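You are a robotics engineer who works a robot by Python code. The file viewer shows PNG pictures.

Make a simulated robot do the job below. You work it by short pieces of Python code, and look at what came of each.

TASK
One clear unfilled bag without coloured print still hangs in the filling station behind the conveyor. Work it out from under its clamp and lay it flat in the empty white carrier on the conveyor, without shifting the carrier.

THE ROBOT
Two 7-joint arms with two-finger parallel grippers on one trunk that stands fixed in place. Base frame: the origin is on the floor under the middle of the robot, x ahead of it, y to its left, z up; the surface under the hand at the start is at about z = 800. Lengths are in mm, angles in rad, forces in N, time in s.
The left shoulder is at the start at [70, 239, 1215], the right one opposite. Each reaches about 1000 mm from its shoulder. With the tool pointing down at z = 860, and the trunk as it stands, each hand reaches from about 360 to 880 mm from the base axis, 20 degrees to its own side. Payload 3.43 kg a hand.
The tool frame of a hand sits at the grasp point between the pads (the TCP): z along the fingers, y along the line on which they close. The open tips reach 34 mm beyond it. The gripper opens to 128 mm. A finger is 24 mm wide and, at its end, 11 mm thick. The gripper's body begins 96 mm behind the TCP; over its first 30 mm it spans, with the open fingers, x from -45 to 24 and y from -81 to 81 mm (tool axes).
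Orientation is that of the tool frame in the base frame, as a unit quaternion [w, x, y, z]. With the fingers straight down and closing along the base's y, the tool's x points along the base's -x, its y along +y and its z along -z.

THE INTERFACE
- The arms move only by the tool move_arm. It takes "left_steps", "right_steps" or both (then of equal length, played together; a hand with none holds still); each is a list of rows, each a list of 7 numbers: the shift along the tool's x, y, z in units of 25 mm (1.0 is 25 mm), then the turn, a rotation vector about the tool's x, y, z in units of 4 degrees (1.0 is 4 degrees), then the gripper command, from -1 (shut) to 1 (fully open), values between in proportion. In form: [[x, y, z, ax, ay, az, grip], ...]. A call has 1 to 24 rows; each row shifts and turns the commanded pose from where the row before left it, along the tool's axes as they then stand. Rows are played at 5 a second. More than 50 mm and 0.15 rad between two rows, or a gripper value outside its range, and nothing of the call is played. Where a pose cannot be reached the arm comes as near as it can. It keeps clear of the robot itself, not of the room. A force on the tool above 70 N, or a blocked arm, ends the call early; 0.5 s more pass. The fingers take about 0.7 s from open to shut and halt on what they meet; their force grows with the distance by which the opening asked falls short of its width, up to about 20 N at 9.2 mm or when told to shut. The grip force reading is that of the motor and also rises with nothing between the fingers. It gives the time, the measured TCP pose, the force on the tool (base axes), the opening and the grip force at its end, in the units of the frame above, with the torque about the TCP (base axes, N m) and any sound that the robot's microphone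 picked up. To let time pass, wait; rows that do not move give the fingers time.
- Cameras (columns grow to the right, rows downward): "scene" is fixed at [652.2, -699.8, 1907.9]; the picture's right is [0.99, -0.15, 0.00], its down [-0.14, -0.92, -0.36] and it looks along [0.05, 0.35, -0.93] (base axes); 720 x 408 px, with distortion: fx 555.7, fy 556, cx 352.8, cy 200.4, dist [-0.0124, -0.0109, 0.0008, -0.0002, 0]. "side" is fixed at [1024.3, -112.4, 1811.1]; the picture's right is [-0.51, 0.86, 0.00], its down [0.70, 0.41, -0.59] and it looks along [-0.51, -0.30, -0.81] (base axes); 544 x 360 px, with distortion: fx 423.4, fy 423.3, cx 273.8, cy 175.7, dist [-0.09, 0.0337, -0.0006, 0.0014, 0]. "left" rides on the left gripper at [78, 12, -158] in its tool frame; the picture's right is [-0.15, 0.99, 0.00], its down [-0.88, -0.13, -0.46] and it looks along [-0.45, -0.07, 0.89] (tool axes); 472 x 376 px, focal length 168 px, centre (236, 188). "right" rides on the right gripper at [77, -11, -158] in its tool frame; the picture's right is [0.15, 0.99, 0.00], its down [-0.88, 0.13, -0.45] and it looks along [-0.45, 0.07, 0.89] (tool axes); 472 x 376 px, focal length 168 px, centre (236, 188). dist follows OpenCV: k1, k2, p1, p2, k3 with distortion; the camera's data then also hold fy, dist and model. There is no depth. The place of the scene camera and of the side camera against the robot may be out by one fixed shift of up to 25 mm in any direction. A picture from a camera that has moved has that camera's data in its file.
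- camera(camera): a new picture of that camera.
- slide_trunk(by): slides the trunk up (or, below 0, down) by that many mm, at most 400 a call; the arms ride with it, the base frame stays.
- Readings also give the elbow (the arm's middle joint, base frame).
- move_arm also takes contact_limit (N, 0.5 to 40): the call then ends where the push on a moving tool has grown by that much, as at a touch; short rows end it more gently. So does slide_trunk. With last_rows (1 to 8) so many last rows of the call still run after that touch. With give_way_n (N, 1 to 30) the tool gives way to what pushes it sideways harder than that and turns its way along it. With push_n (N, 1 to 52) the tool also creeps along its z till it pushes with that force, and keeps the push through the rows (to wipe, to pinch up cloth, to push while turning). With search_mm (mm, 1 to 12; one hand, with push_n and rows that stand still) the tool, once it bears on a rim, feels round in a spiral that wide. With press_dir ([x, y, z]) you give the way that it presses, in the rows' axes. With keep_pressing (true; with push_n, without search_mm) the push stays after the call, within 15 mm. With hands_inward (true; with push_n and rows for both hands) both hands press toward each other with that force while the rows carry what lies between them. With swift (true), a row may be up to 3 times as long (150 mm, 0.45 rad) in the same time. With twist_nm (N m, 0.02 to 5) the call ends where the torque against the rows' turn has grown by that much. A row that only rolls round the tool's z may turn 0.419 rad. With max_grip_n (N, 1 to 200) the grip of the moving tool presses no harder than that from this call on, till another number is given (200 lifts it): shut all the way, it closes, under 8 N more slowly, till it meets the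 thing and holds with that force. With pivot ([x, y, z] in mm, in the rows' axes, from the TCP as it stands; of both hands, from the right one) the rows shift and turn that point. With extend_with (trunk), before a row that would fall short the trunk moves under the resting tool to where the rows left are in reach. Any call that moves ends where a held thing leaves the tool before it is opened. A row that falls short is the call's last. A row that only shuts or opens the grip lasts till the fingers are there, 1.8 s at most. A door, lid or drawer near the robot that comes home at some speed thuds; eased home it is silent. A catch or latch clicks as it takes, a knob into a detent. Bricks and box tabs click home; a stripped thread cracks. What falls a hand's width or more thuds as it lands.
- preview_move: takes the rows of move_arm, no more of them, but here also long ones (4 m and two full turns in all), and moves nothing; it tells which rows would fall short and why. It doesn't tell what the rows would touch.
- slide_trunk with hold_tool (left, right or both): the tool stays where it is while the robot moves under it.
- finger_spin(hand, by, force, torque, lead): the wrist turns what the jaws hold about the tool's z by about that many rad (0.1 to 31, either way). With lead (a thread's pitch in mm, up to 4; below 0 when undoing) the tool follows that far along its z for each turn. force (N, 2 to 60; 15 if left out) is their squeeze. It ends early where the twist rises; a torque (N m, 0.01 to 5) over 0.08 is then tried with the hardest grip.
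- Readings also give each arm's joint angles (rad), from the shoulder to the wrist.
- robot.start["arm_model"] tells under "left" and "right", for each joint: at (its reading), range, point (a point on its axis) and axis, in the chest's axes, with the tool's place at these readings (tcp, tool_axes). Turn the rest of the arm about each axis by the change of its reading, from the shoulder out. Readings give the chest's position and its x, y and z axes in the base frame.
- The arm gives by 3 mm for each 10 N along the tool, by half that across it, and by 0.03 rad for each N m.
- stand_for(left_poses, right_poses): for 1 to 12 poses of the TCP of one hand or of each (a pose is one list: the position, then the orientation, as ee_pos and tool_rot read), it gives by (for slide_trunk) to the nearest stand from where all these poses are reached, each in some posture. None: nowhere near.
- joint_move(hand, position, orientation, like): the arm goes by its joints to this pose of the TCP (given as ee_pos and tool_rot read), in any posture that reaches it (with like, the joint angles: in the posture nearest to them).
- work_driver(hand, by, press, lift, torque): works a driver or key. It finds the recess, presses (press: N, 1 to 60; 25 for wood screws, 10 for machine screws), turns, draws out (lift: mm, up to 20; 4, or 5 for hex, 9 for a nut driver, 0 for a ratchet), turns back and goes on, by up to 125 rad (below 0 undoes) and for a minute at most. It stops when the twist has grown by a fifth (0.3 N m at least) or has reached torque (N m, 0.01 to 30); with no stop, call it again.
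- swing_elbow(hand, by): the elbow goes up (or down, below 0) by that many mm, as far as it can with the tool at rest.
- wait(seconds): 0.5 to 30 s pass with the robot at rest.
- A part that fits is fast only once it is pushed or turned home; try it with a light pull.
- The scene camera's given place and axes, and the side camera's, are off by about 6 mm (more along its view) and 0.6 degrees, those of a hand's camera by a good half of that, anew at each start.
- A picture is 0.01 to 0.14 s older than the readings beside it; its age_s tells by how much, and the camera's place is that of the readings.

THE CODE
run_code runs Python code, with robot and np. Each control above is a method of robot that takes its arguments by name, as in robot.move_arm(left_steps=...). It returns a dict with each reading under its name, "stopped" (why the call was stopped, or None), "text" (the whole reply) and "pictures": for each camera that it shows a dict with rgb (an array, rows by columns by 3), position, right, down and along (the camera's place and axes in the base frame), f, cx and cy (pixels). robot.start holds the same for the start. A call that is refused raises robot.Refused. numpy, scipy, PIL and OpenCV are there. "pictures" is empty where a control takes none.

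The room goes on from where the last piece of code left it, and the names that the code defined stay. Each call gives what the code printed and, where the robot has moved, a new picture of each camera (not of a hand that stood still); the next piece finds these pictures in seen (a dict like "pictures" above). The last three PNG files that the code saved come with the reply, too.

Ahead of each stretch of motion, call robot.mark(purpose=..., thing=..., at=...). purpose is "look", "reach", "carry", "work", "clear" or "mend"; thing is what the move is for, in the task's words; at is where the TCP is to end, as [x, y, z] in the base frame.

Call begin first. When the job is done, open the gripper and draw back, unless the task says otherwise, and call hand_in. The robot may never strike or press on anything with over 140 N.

Request:
begin()

```text
The code runs in /workdir/runs/start0.
clock: 0.0
left_ee_pos: [522.7, -7.5, 1218.1]
left_tool_rot: [-0.001, 0.0, 1.0, 0.001]
left_ft_force: [0.0, 0.1, -0.2]
left_wrist_torque: [0.02, -0.02, 0.0]
left_opening: 128.0
left_gripper_force: 0.1
left_joint angles: [1.836, 0.232, -1.255, 1.677, -1.258, 1.904, -1.602]
left_elbow: [473.6, 307.3, 1336.5]
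right_ee_pos: [425.9, -464.7, 1230.0]
right_tool_rot: [0.001, 0.0, 1.0, 0.0]
right_ft_force: [0.2, 0.4, -0.6]
right_wrist_torque: [-0.03, 0.0, -0.02]
right_opening: 128.0
right_gripper_force: 0.1
right_joint angles: [2.328, 1.295, -1.726, 1.955, -1.145, 2.014, -2.4]
right_elbow: [180.2, -641.7, 1311.1]
trunk travel left (down, up): [-695.0, 245.0]
chest position: [4.3, -2.2, 1213.1]
chest axes: [[1.0, 0.0002, -0.0035], [-0.0002, 1.0, 0.0018], [0.0035, -0.0018, 1.0]]
at 0 s; pictures: scene, right, left, side
```

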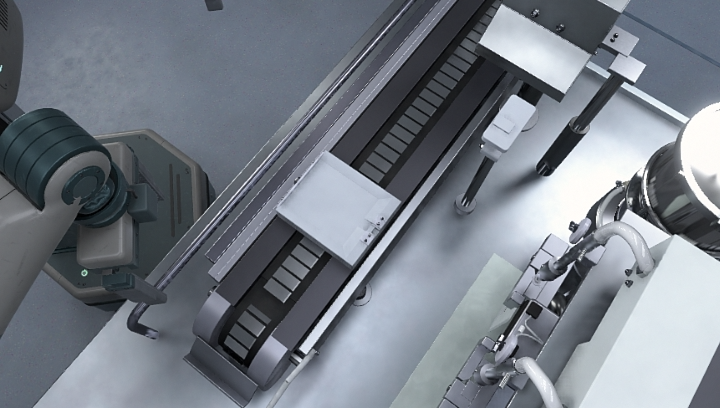

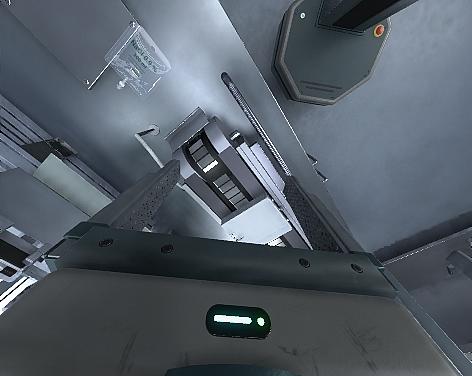

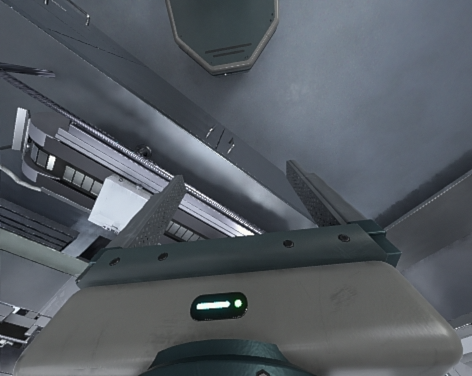

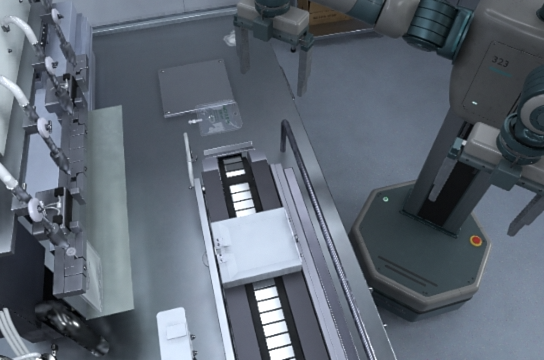

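```python
from PIL import Image
import cv2
print(robot.start.keys())
P=robot.start['pictures']
for k,v in P.items():
    print(k,{a:b for a,b in v.items() if a!='rgb'})
def save(img,name,box=None,s=3):
    im=Image.fromarray(img)
    if box: im=im.crop(box)
    im=im.resize((int(im.width*s),int(im.height*s)),Image.LANCZOS)
    im.save(name)
save(P['scene']['rgb'],'a.png',s=2.5)
save(P['side']['rgb'],'b.png',s=3)
save(P['side']['rgb'],'c.png',box=(0,100,180,360),s=5)
print(robot.start['arm_model'])
```

```text
dict_keys(['stopped', 'text', 'clock', 'left_ee_pos', 'left_tool_rot', 'left_ft_force', 'left_wrist_torque', 'left_opening', 'left_gripper_force', 'left_joint angles', 'left_elbow', 'right_ee_pos', 'right_tool_rot', 'right_ft_force', 'right_wrist_torque', 'right_opening', 'right_gripper_force', 'right_joint angles', 'right_elbow', 'trunk travel left (down, up)', 'chest position', 'chest axes', 'pictures', 'arm_model'])
scene {'position': array([ 652.2, -699.8, 1907.9]), 'right': array([ 0.9894, -0.1453,  0.    ]), 'down': array([-0.1356, -0.9237, -0.3583]), 'along': array([ 0.0521,  0.3545, -0.9336]), 'f': 555.7, 'cx': 352.8, 'cy': 200.4, 'fy': 556.0, 'dist': array([-0.0124, -0.0109,  0.0008, -0.0002,  0.    ]), 'model': 'radial', 'age_s': 0.035}
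right {'position': array([ 348.9, -477.7, 1389.2]), 'right': array([-0.1468,  0.9891,  0.0017]), 'down': array([0.8798, 0.1298, 0.4572]), 'along': array([ 0.452 ,  0.0687, -0.8893]), 'f': 167.7, 'cx': 236.0, 'cy': 188.0, 'age_s': 0.023}
left {'position': array([ 446.6,    4.9, 1377.1]), 'right': array([ 1.458e-01,  9.894e-01, -1.000e-04]), 'down': array([ 0.8817, -0.1299,  0.4537]), 'along': array([ 0.4488, -0.0663, -0.8911]), 'f': 167.7, 'cx': 236.0, 'cy': 188.0, 'age_s': 0.053}
side {'position': array([1024.3, -112.4, 1811.1]), 'right': array([-0.5103,  0.86  ,  0.    ]), 'down': array([ 0.696 ,  0.413 , -0.5873]), 'along': array([-0.5051, -0.2997, -0.8094]), 'f': 423.4, 'cx': 273.8, 'cy': 175.7, 'fy': 423.3, 'dist': array([-0.09  ,  0.0337, -0.0006,  0.0014,  0.    ]), 'model': 'radial', 'age_s': 0.04}
{'left': {'at': [1.83661, 0.23265, -1.25524, 1.67656, -1.25891, 1.90415, -1.60274], 'range': [[-1.15192, 2.96706], [-0.40143, 2.56563], [-2.56563, 2.56563], [0.03491, 2.51327], [-2.86234, 2.86234], [-2.00713, 2.00713], [-3.00197, 3.00197]], 'point': [[65.7, 165.5, 0.3], [65.7, 241.6, 0.2], [186.3, 271.3, 33.4], [471.7, 310.5, 122.7], [505.7, 213.2, 167.8], [512.4, -2.8, 243.3], [512.7, -3.0, 188.3]], 'axis': [[0.0, -1.0, 0.0018], [-0.2662, 0.0017, 0.9639], [-0.9379, -0.2311, -0.2586], [0.322, -0.3036, -0.8967], [-0.029, 0.9436, -0.3299], [0.9994, 0.0327, 0.0056], [-0.0057, 0.0026, 1.0]], 'slides': [False, False, False, False, False, False, False], 'tcp': [513.7, -3.4, 7.3], 'tool_axes': [[-1.0, -0.0007, -0.0057], [-0.0007, 1.0, -0.0027], [0.0057, -0.0026, -1.0]]}, 'right': {'at': [2.32757, 1.29538, -1.72613, 1.95494, -1.14494, 2.01324, -2.39948], 'range': [[-1.15192, 2.96706], [-0.40143, 2.56563], [-2.56563, 2.56563], [0.03491, 2.51327], [-2.86234, 2.86234], [-2.00713,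 2.00713], [-3.00197, 3.00197]], 'point': [[65.7, -161.1, 0.9], [65.7, -237.2, 1.0], [91.0, -360.9, 25.3], [176.1, -640.5, 99.8], [263.3, -600.6, 158.7], [415.2, -460.9, 257.6], [415.6, -461.0, 202.6]], 'axis': [[0.0, -1.0, 0.0018], [0.6891, -0.0013, -0.7246], [0.1971, -0.962, 0.1892], [-0.573, 0.0435, 0.8184], [0.6637, 0.6105, 0.4322], [-0.6746, 0.7382, -0.0069], [0.008, -0.002, -1.0]], 'slides': [False, False, False, False, False, False, False], 'tcp': [417.1, -461.3, 21.6], 'tool_axes': [[-1.0, 0.0017, -0.008], [0.0017, 1.0, -0.002], [0.008, -0.002, -1.0]]}}
at 0 s; pictures: a.png, b.png, c.png
```

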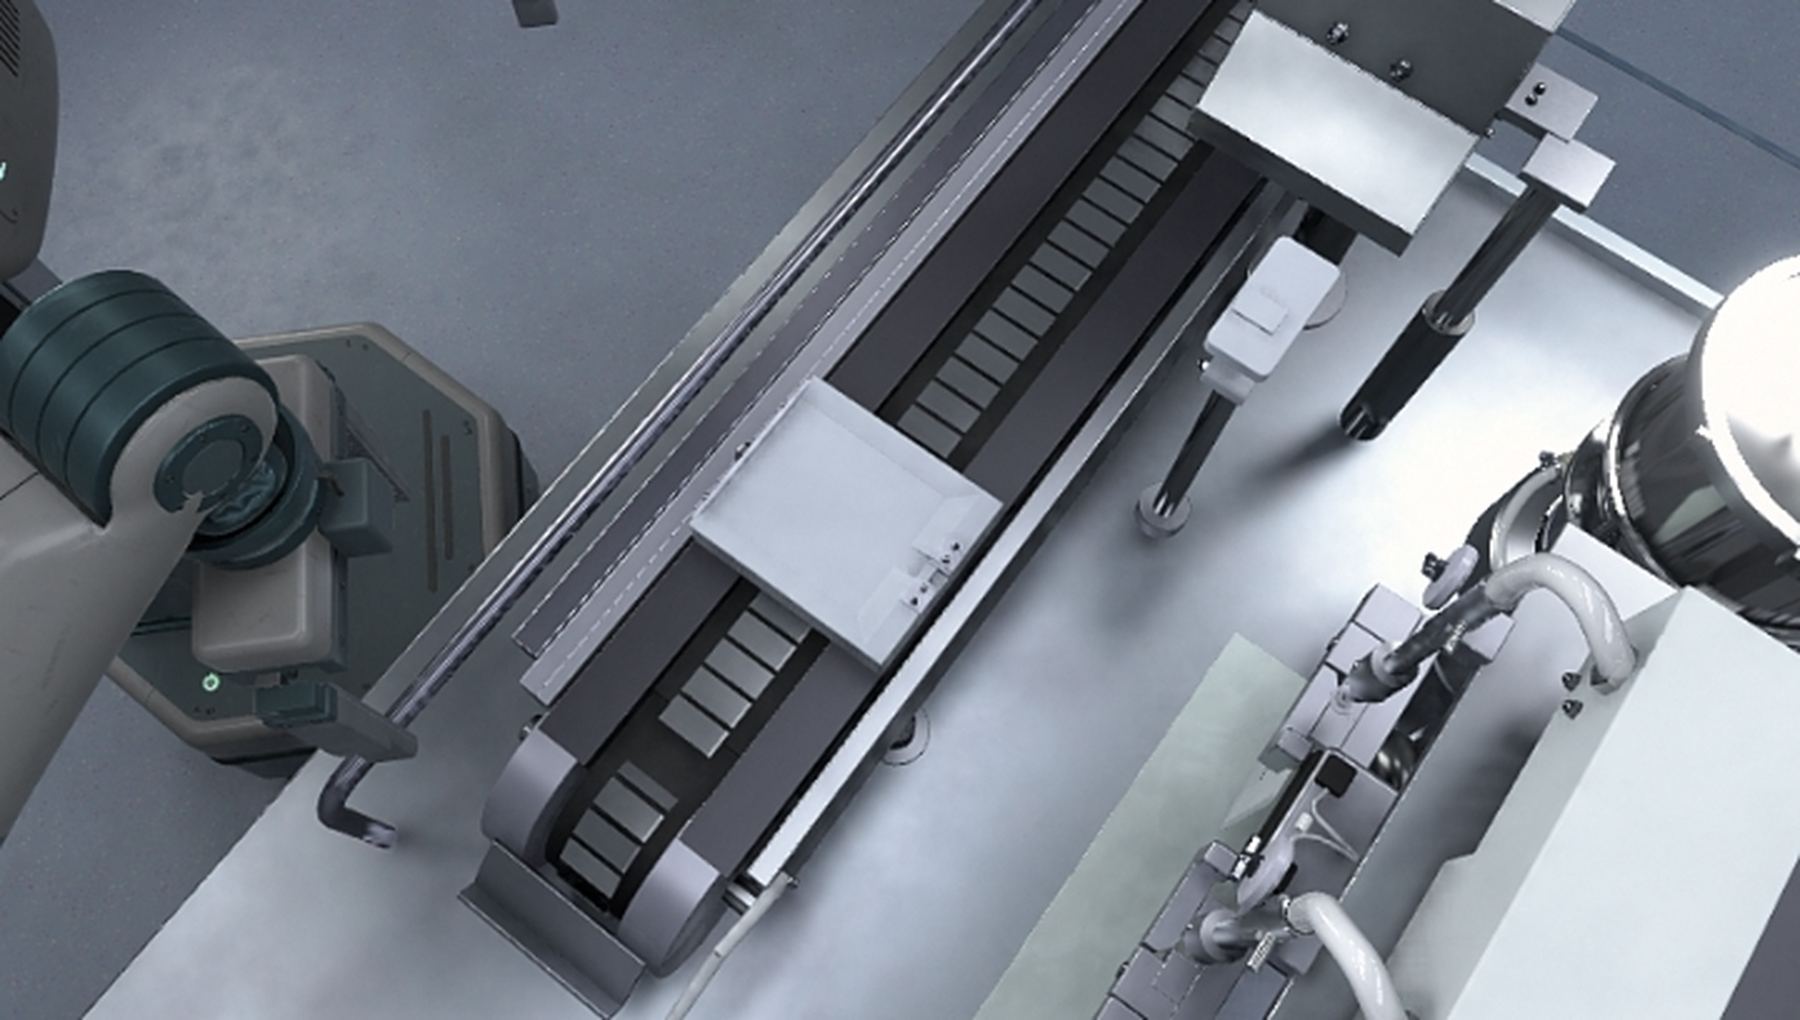

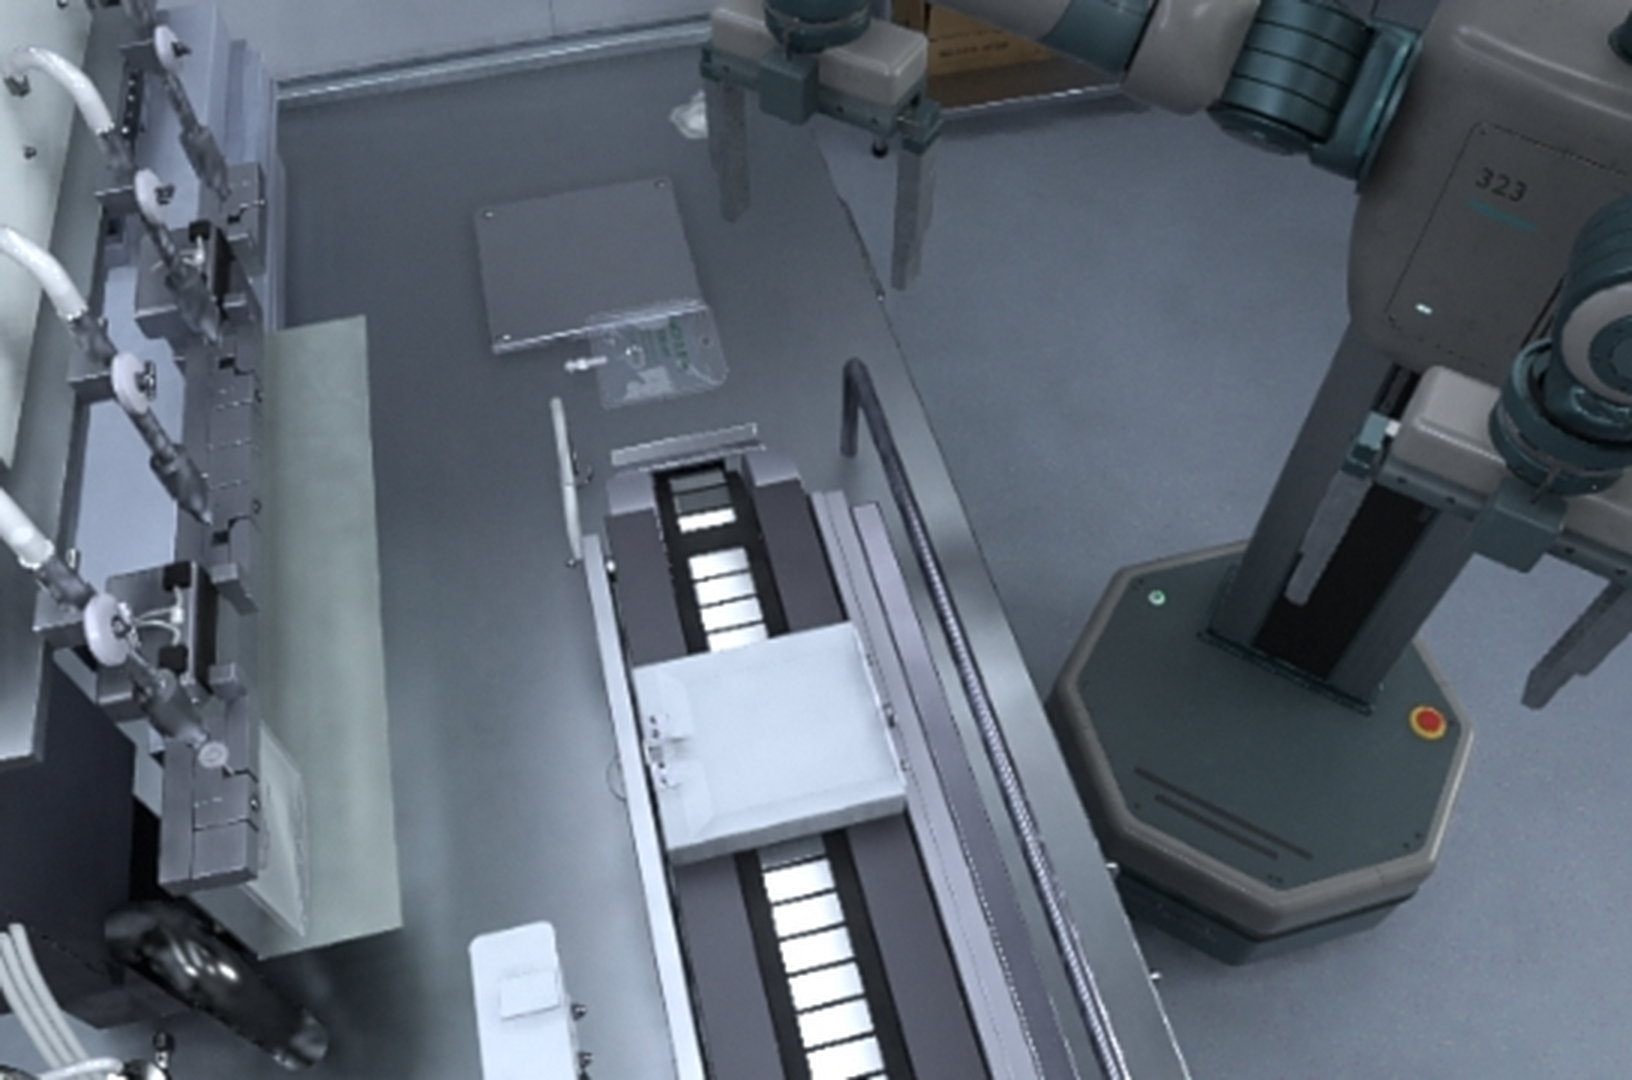

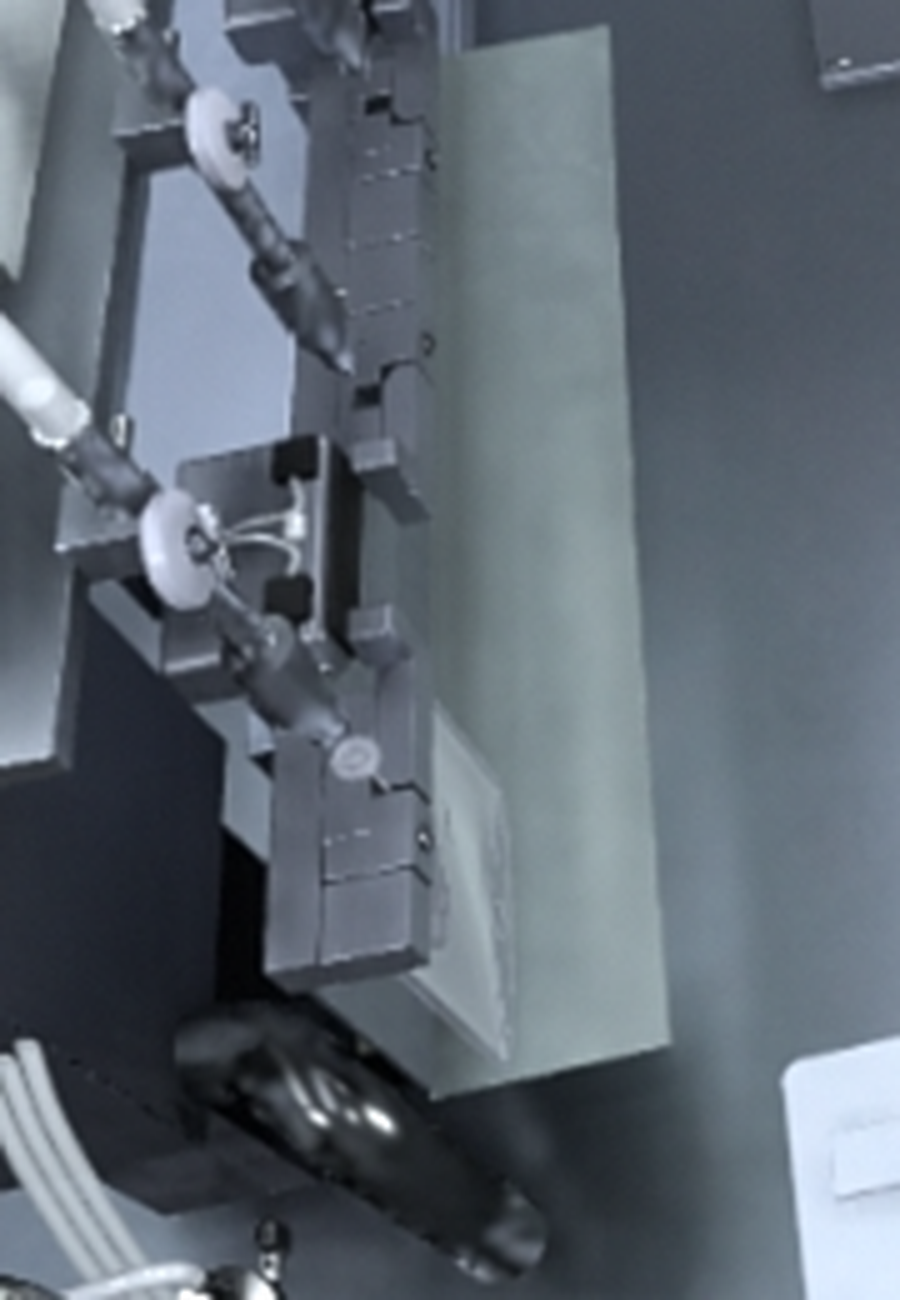

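```python
def ray(c,u,v):
    if 'dist' in c and c['dist'] is not None:
        K=np.array([[c['f'],0,c['cx']],[0,c.get('fy',c['f']),c['cy']],[0,0,1]])
        x,y=cv2.undistortPoints(np.array([[[u,v]]],float),K,np.array(c['dist']))[0,0]
    else:
        x,y=(u-c['cx'])/c['f'],(v-c['cy'])/c['f']
    d=c['along']+x*c['right']+y*c['down']
    return np.array(c['position'],float),d/np.linalg.norm(d)
def proj(c,p):
    p=np.atleast_2d(np.array(p,float))-c['position']
    q=np.stack([p@c['right'],p@c['down'],p@c['along']],1)
    K=np.array([[c['f'],0,c['cx']],[0,c.get('fy',c['f']),c['cy']],[0,0,1]])
    d=np.array(c['dist']) if 'dist' in c else np.zeros(5)
    return cv2.projectPoints(q,np.zeros(3),np.zeros(3),K,d)[0][:,0]
def tri(*obs):
    A=np.zeros((3,3));b=np.zeros(3);R=[]
    for c,u,v in obs:
        o,d=ray(c,u,v);M=np.eye(3)-np.outer(d,d);A+=M;b+=M@o;R.append((o,M))
    p=np.linalg.solve(A,b)
    return p.round(1),[round(float(np.linalg.norm(M@(p-o))),1) for o,M in R]
def onz(c,u,v,z):
    o,d=ray(c,u,v);return (o+d*(z-o[2])/d[2]).round(1)
def grid(img,name,box,s=6,step=10):
    from PIL import ImageDraw
    im=Image.fromarray(img).crop(box)
    im=im.resize((im.width*s,im.height*s),Image.BICUBIC)
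    dr=ImageDraw.Draw(im)
    for u in range((box[0]//step+1)*step,box[2],step):
        x=(u-box[0]+.5)*s;dr.line([(x,0),(x,8)],fill=(255,255,0));dr.text((x-8,10),str(u),fill=(255,255,0))
        for v in range((box[1]//step+1)*step,box[3],step):
            y=(v-box[1]+.5)*s;dr.point([(x,y),(x+1,y),(x,y+1),(x+1,y+1)],fill=(255,0,0))
    for v in range((box[1]//step+1)*step,box[3],step):
        y=(v-box[1]+.5)*s;dr.line([(0,y),(8,y)],fill=(255,255,0));dr.text((10,y-5),str(v),fill=(255,255,0))
    im.save(name)
def avg(cam,n=8):
    L=[robot.camera(camera=cam)['pictures'][cam] for i in range(n)]
    c=dict(L[0]);c['rgb']=np.mean([l['rgb'].astype(float) for l in L],0).round().astype(np.uint8);return c
S0=avg('scene');D0=avg('side');L0=avg('left');R0=avg('right')
grid(S0['rgb'],'a.png',(470,210,620,370),s=8)
grid(D0['rgb'],'b.png',(20,180,150,340),s=8)
save(R0['rgb'],'c.png',s=3)
```

```text
at 0 s; pictures: a.png, b.png, c.png
```

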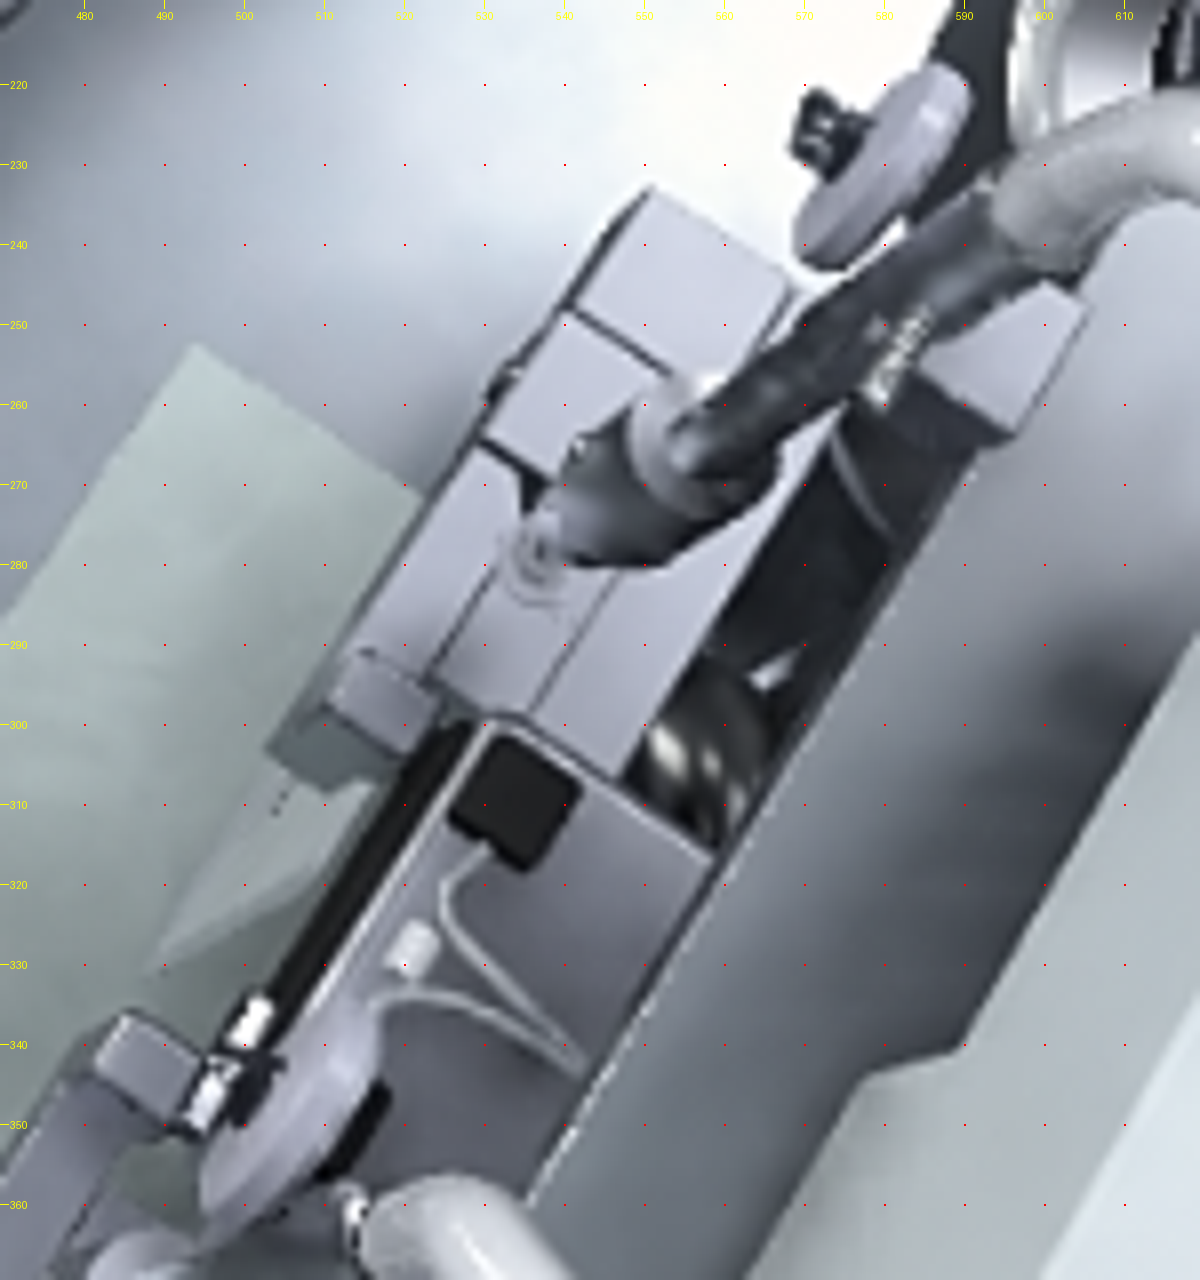

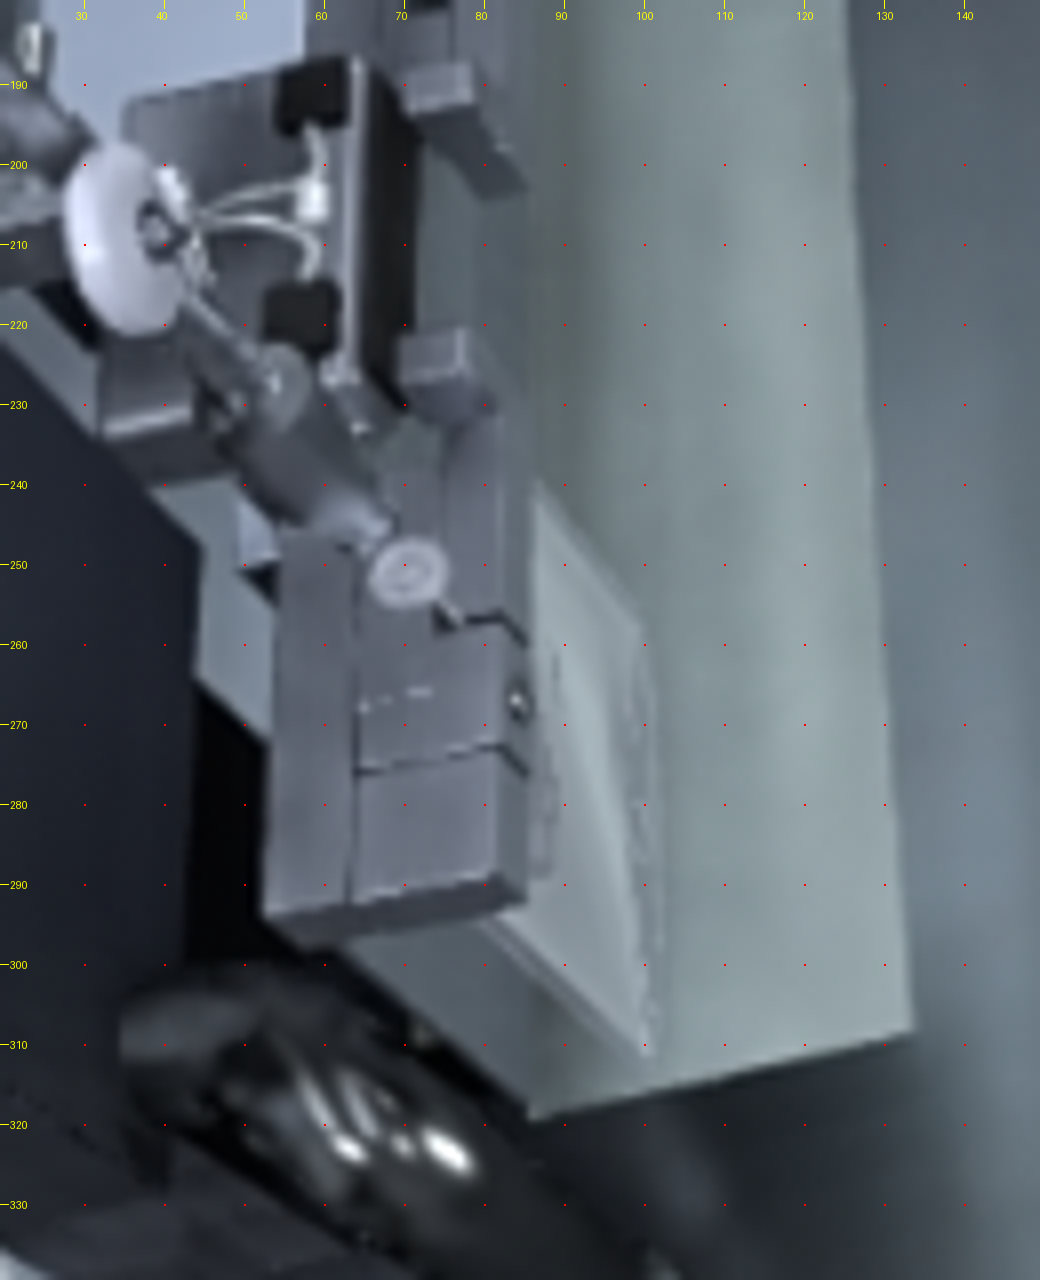

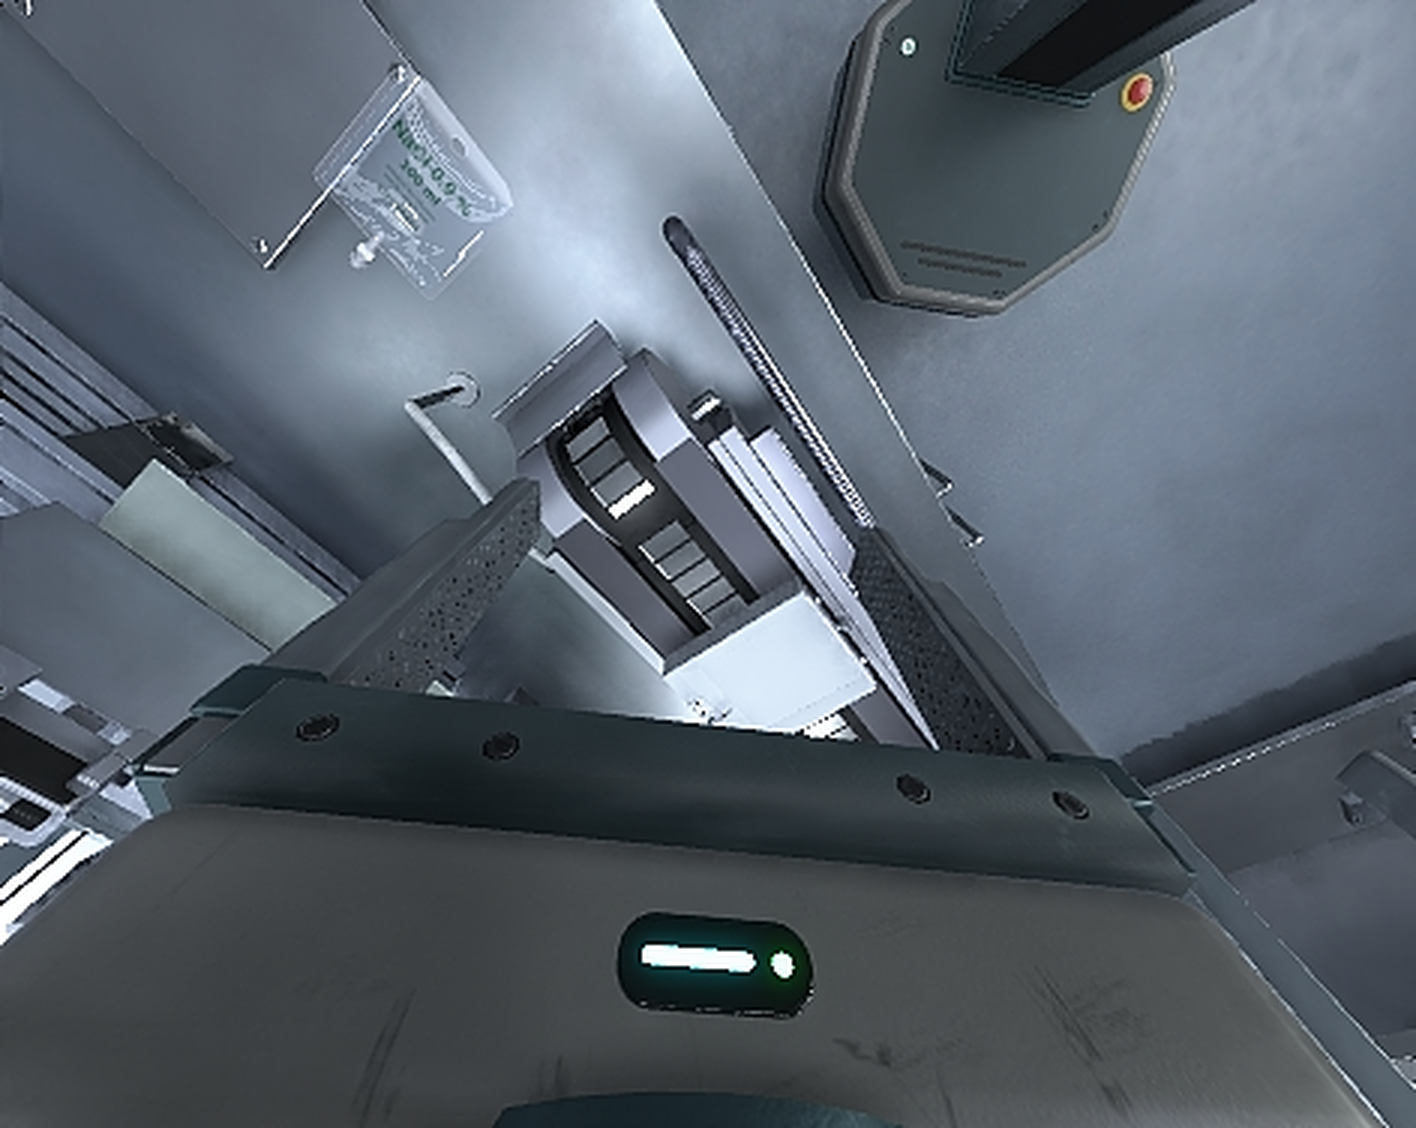

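```python
grid(S0['rgb'],'a.png',(265,140,415,280),s=8)
grid(D0['rgb'],'b.png',(195,195,320,300),s=9)
grid(L0['rgb'],'c.png',(0,160,180,376),s=6)
pts={
'block corner front-left top':((551,232.5),(81.5,288.5)),
'groove1 front':((540.5,248),(82,272.5)),
'groove2 front':((530,264),(82,256.5)),
'port top':((536.5,279),(70.5,251)),
'green corner':((493.5,252),(133.8,308)),
'lug top corner':((515,290.5),(77.5,226)),
'lug2 top corner':((485.5,336),(78.5,192)),
'bag bottom right':((488.5,329.5),(100,258)),
}
for k,(a,b) in pts.items(): print(k,tri((S0,*a),(D0,*b)))
```

```text
block corner front-left top (array([ 969. , -505.7, 1157.6]), [4.3, 4.3])
groove1 front (array([ 948.3, -525.5, 1157.2]), [4.2, 4.2])
groove2 front (array([ 927.2, -546.1, 1158.4]), [4.2, 4.2])
port top (array([ 930.3, -568.7, 1161.1]), [4.9, 4.9])
green corner (array([ 929.7, -483.7,  997.7]), [4.7, 4.7])
lug top corner (array([ 891.8, -582.4, 1177.1]), [4.7, 4.7])
lug2 top corner (array([ 839.5, -634.5, 1176.1]), [4.6, 4.6])
bag bottom right (array([ 888. , -609.8, 1010. ]), [4.4, 4.4])
at 0 s; pictures: a.png, b.png, c.png
```

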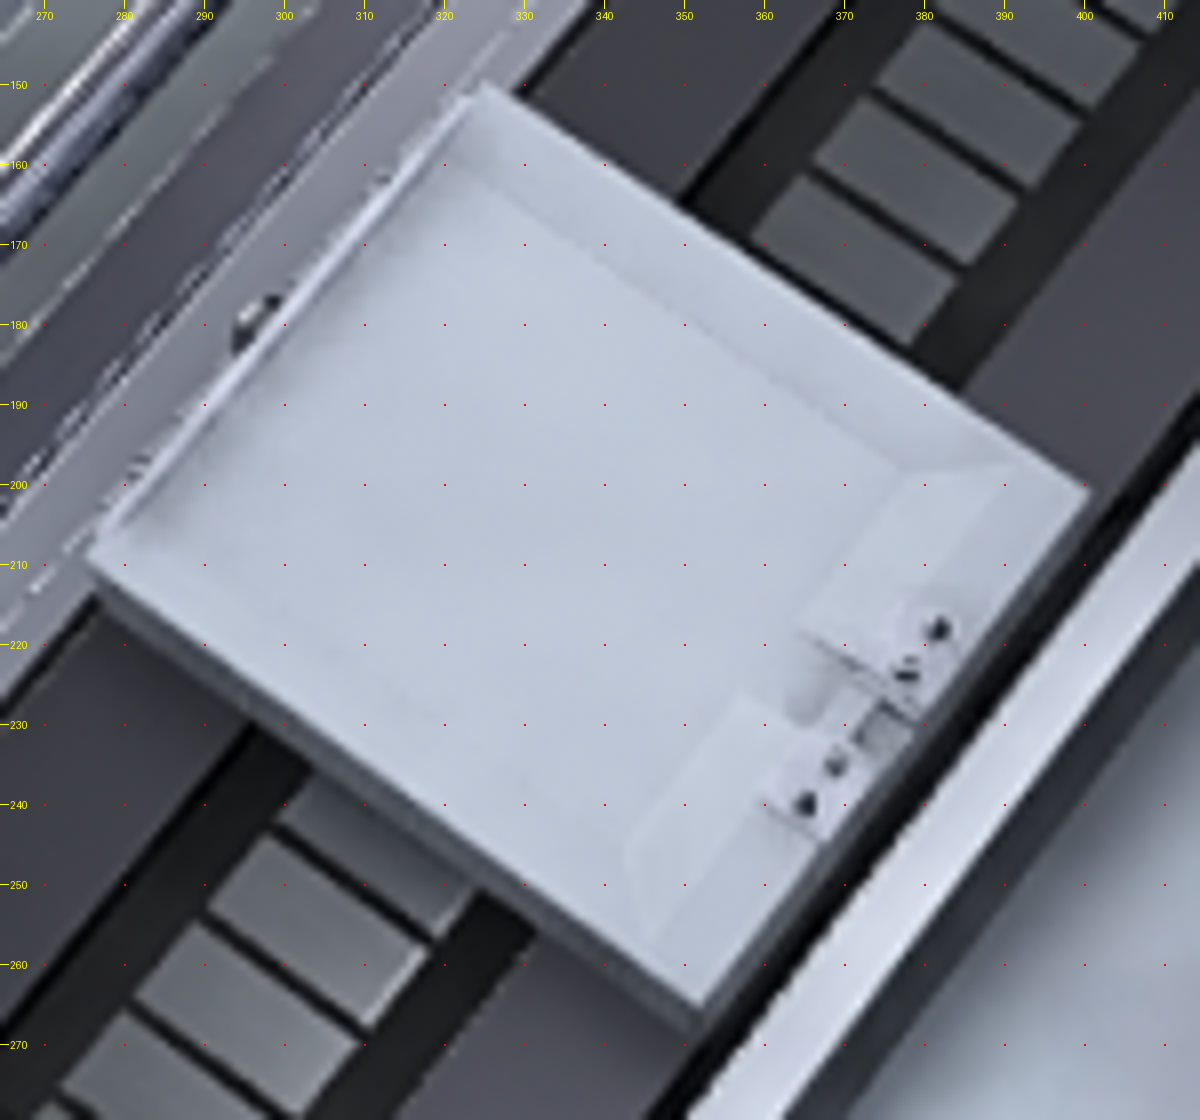

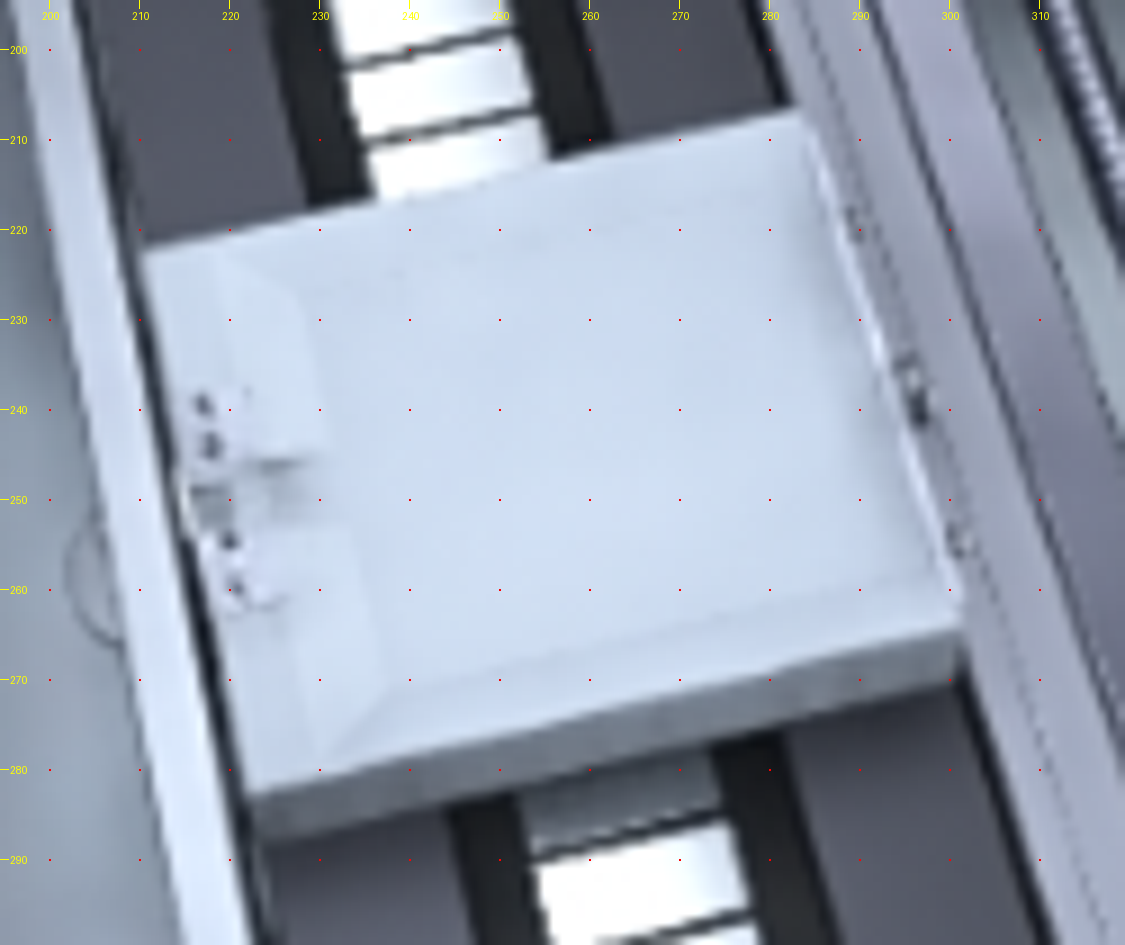

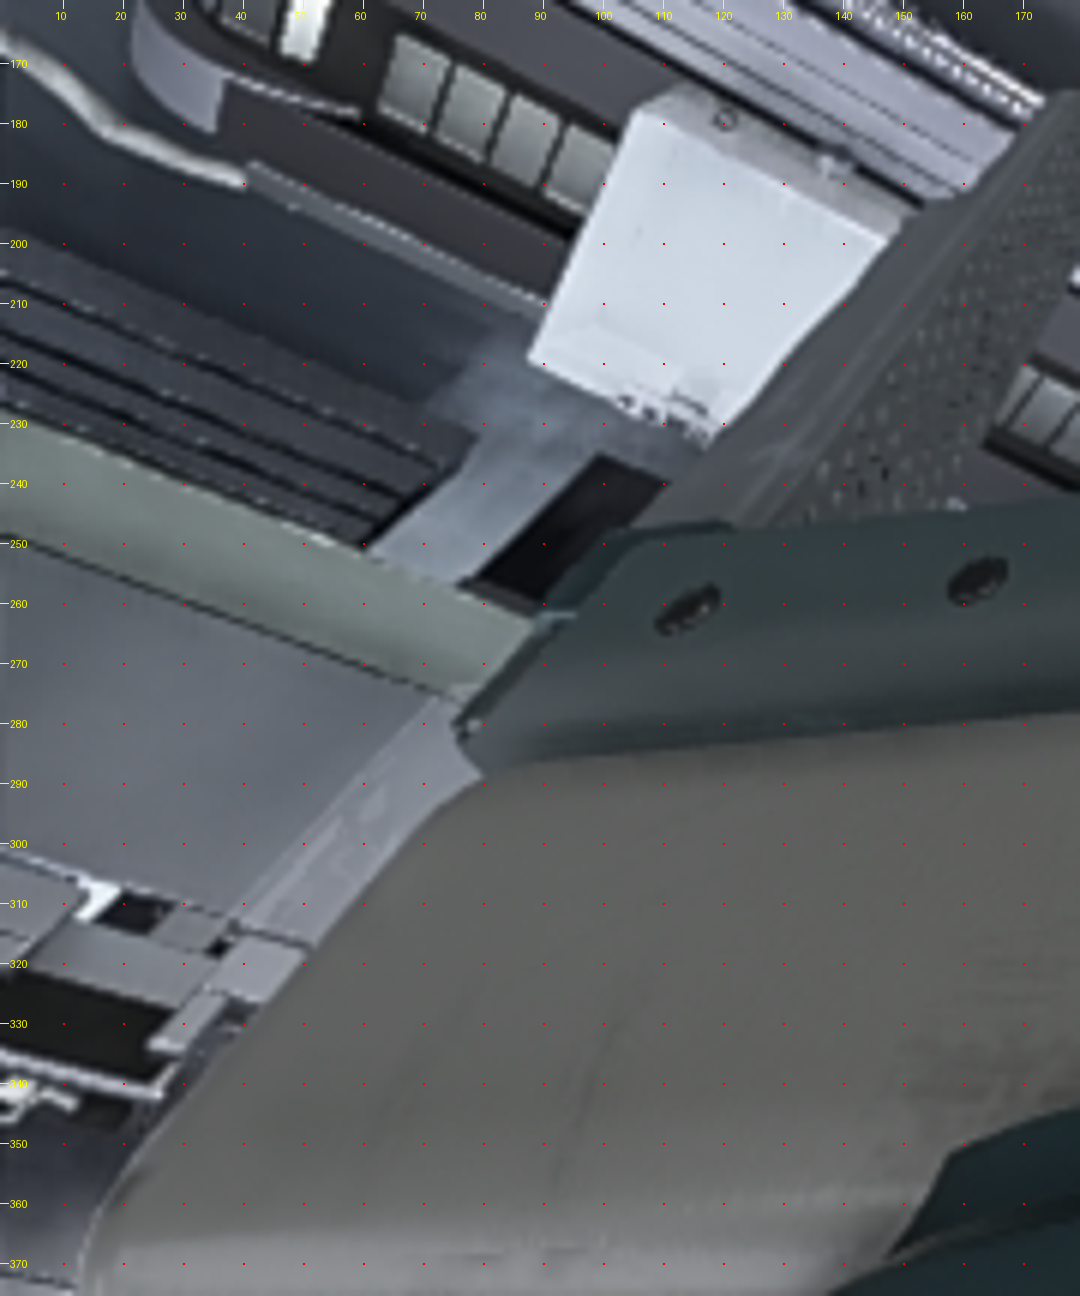

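```python
A=np.array([1,1,0])/2**.5;N=np.array([1,-1,0])/2**.5;Z=np.array([0,0,1.])
def st(p): p=np.array(p);return np.array([p@A,p@N,p[2]]).round(1)
def bs(u,w,z): return u*A+w*N+z*Z
pts.update({
'car near-left':((325,149.5),(301.5,263.5)),
'car near-right':((275,208.5),(283,206.5)),
'car far-left':((401,200.7),(222,283)),
'car far-right':((352,265.7),(210,222.3)),
'screw1':((381.8,218),(220.8,259.7)),
'screw4':((365.3,240),(217,239.5)),
'floor far-left':((377.5,198.5),(237.5,271.5)),
'floor far-right':((342.5,246),(227.5,228.5)),
'back corner':((568.5,246),(63,292)),
'black1':((534,310),(57,219)),
'disc screw':((571,225),(39,208)),
})
for k,(a,b) in pts.items():
    p,e=tri((S0,*a),(D0,*b));print(k,p,st(p),e)
print('hand cams')
for k,l,r in [('car near-right',(105.5,178),(268,196.5)),('car far-right',(87,219),(221.5,224)),('car near-left',(148,199.5),(291.5,229))]:
    p,e=tri((L0,*l),(R0,*r));print(k,p,st(p),e)
    a,b=pts[k];p,e=tri((L0,*l),(R0,*r),(S0,*a),(D0,*b));print(k,p,st(p),e)
grid(R0['rgb'],'a.png',(190,170,320,260),s=9)
grid(R0['rgb'],'b.png',(90,10,190,110),s=10)
grid(D0['rgb'],'c.png',(175,85,255,145),s=12)
```

```text
block corner front-left top [ 969.  -505.7 1157.6] [ 327.6 1042.8 1157.6] [4.3, 4.3]
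groove1 front [ 948.3 -525.5 1157.2] [ 299.  1042.1 1157.2] [4.2, 4.2]
groove2 front [ 927.2 -546.1 1158.4] [ 269.5 1041.8 1158.4] [4.2, 4.2]
port top [ 930.3 -568.7 1161.1] [ 255.7 1060.  1161.1] [4.9, 4.9]
green corner [ 929.7 -483.7  997.7] [315.4 999.4 997.7] [4.7, 4.7]
lug top corner [ 891.8 -582.4 1177.1] [ 218.8 1042.4 1177.1] [4.7, 4.7]
lug2 top corner [ 839.5 -634.5 1176.1] [ 145.  1042.3 1176.1] [4.6, 4.6]
bag bottom right [ 888.  -609.8 1010. ] [ 196.7 1059.1 1010. ] [4.4, 4.4]
car near-left [ 672.  -248.3  989.3] [299.6 650.8 989.3] [5.6, 5.6]
car near-right [ 570.9 -351.   991.7] [155.5 651.9 991.7] [6.1, 6.1]
car far-left [ 792.7 -366.9  988.6] [301.1 820.  988.6] [5.8, 5.8]
car far-right [ 689.5 -471.   989.1] [154.5 820.6 989.1] [5.5, 5.5]
screw1 [ 753.2 -396.2  995. ] [252.4 812.7 995. ] [5.9, 5.9]
screw4 [ 718.4 -430.9  994. ] [203.3 812.7 994. ] [5.5, 5.5]
floor far-left [ 753.1 -355.   983.1] [281.5 783.5 983.1] [6.3, 6.3]
floor far-right [ 678.7 -431.9  980.3] [174.5 785.3 980.3] [5.6, 5.6]
back corner [ 989.3 -528.3 1156. ] [ 326.  1073.1 1156. ] [4.8, 4.8]
black1 [ 904.5 -612.8 1192.1] [ 206.3 1072.9 1192.1] [4.2, 4.2]
disc screw [ 928.  -543.4 1319.7] [ 272.  1040.4 1319.7] [6.3, 6.3]
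hand cams
car near-right [ 569.3 -353.1  980.7] [152.9 652.2 980.7] [0.6, 0.6]
car near-right [ 568.5 -351.5  984.4] [153.4 650.5 984.4] [1.6, 2.7, 7.3, 6.0]
car far-right [ 684.6 -471.8  981. ] [150.5 817.7 981. ] [1.1, 1.1]
car far-right [ 686.6 -471.8  981.2] [151.9 819.1 981.2] [3.0, 0.6, 5.9, 6.9]
car near-left [ 648.4 -263.1  997.5] [272.4 644.5 997.5] [9.9, 9.9]
car near-left [ 663.2 -255.5  986.8] [288.3 649.6 986.8] [22.1, 5.2, 11.6, 12.3]
at 0 s; pictures: a.png, b.png, c.png
```

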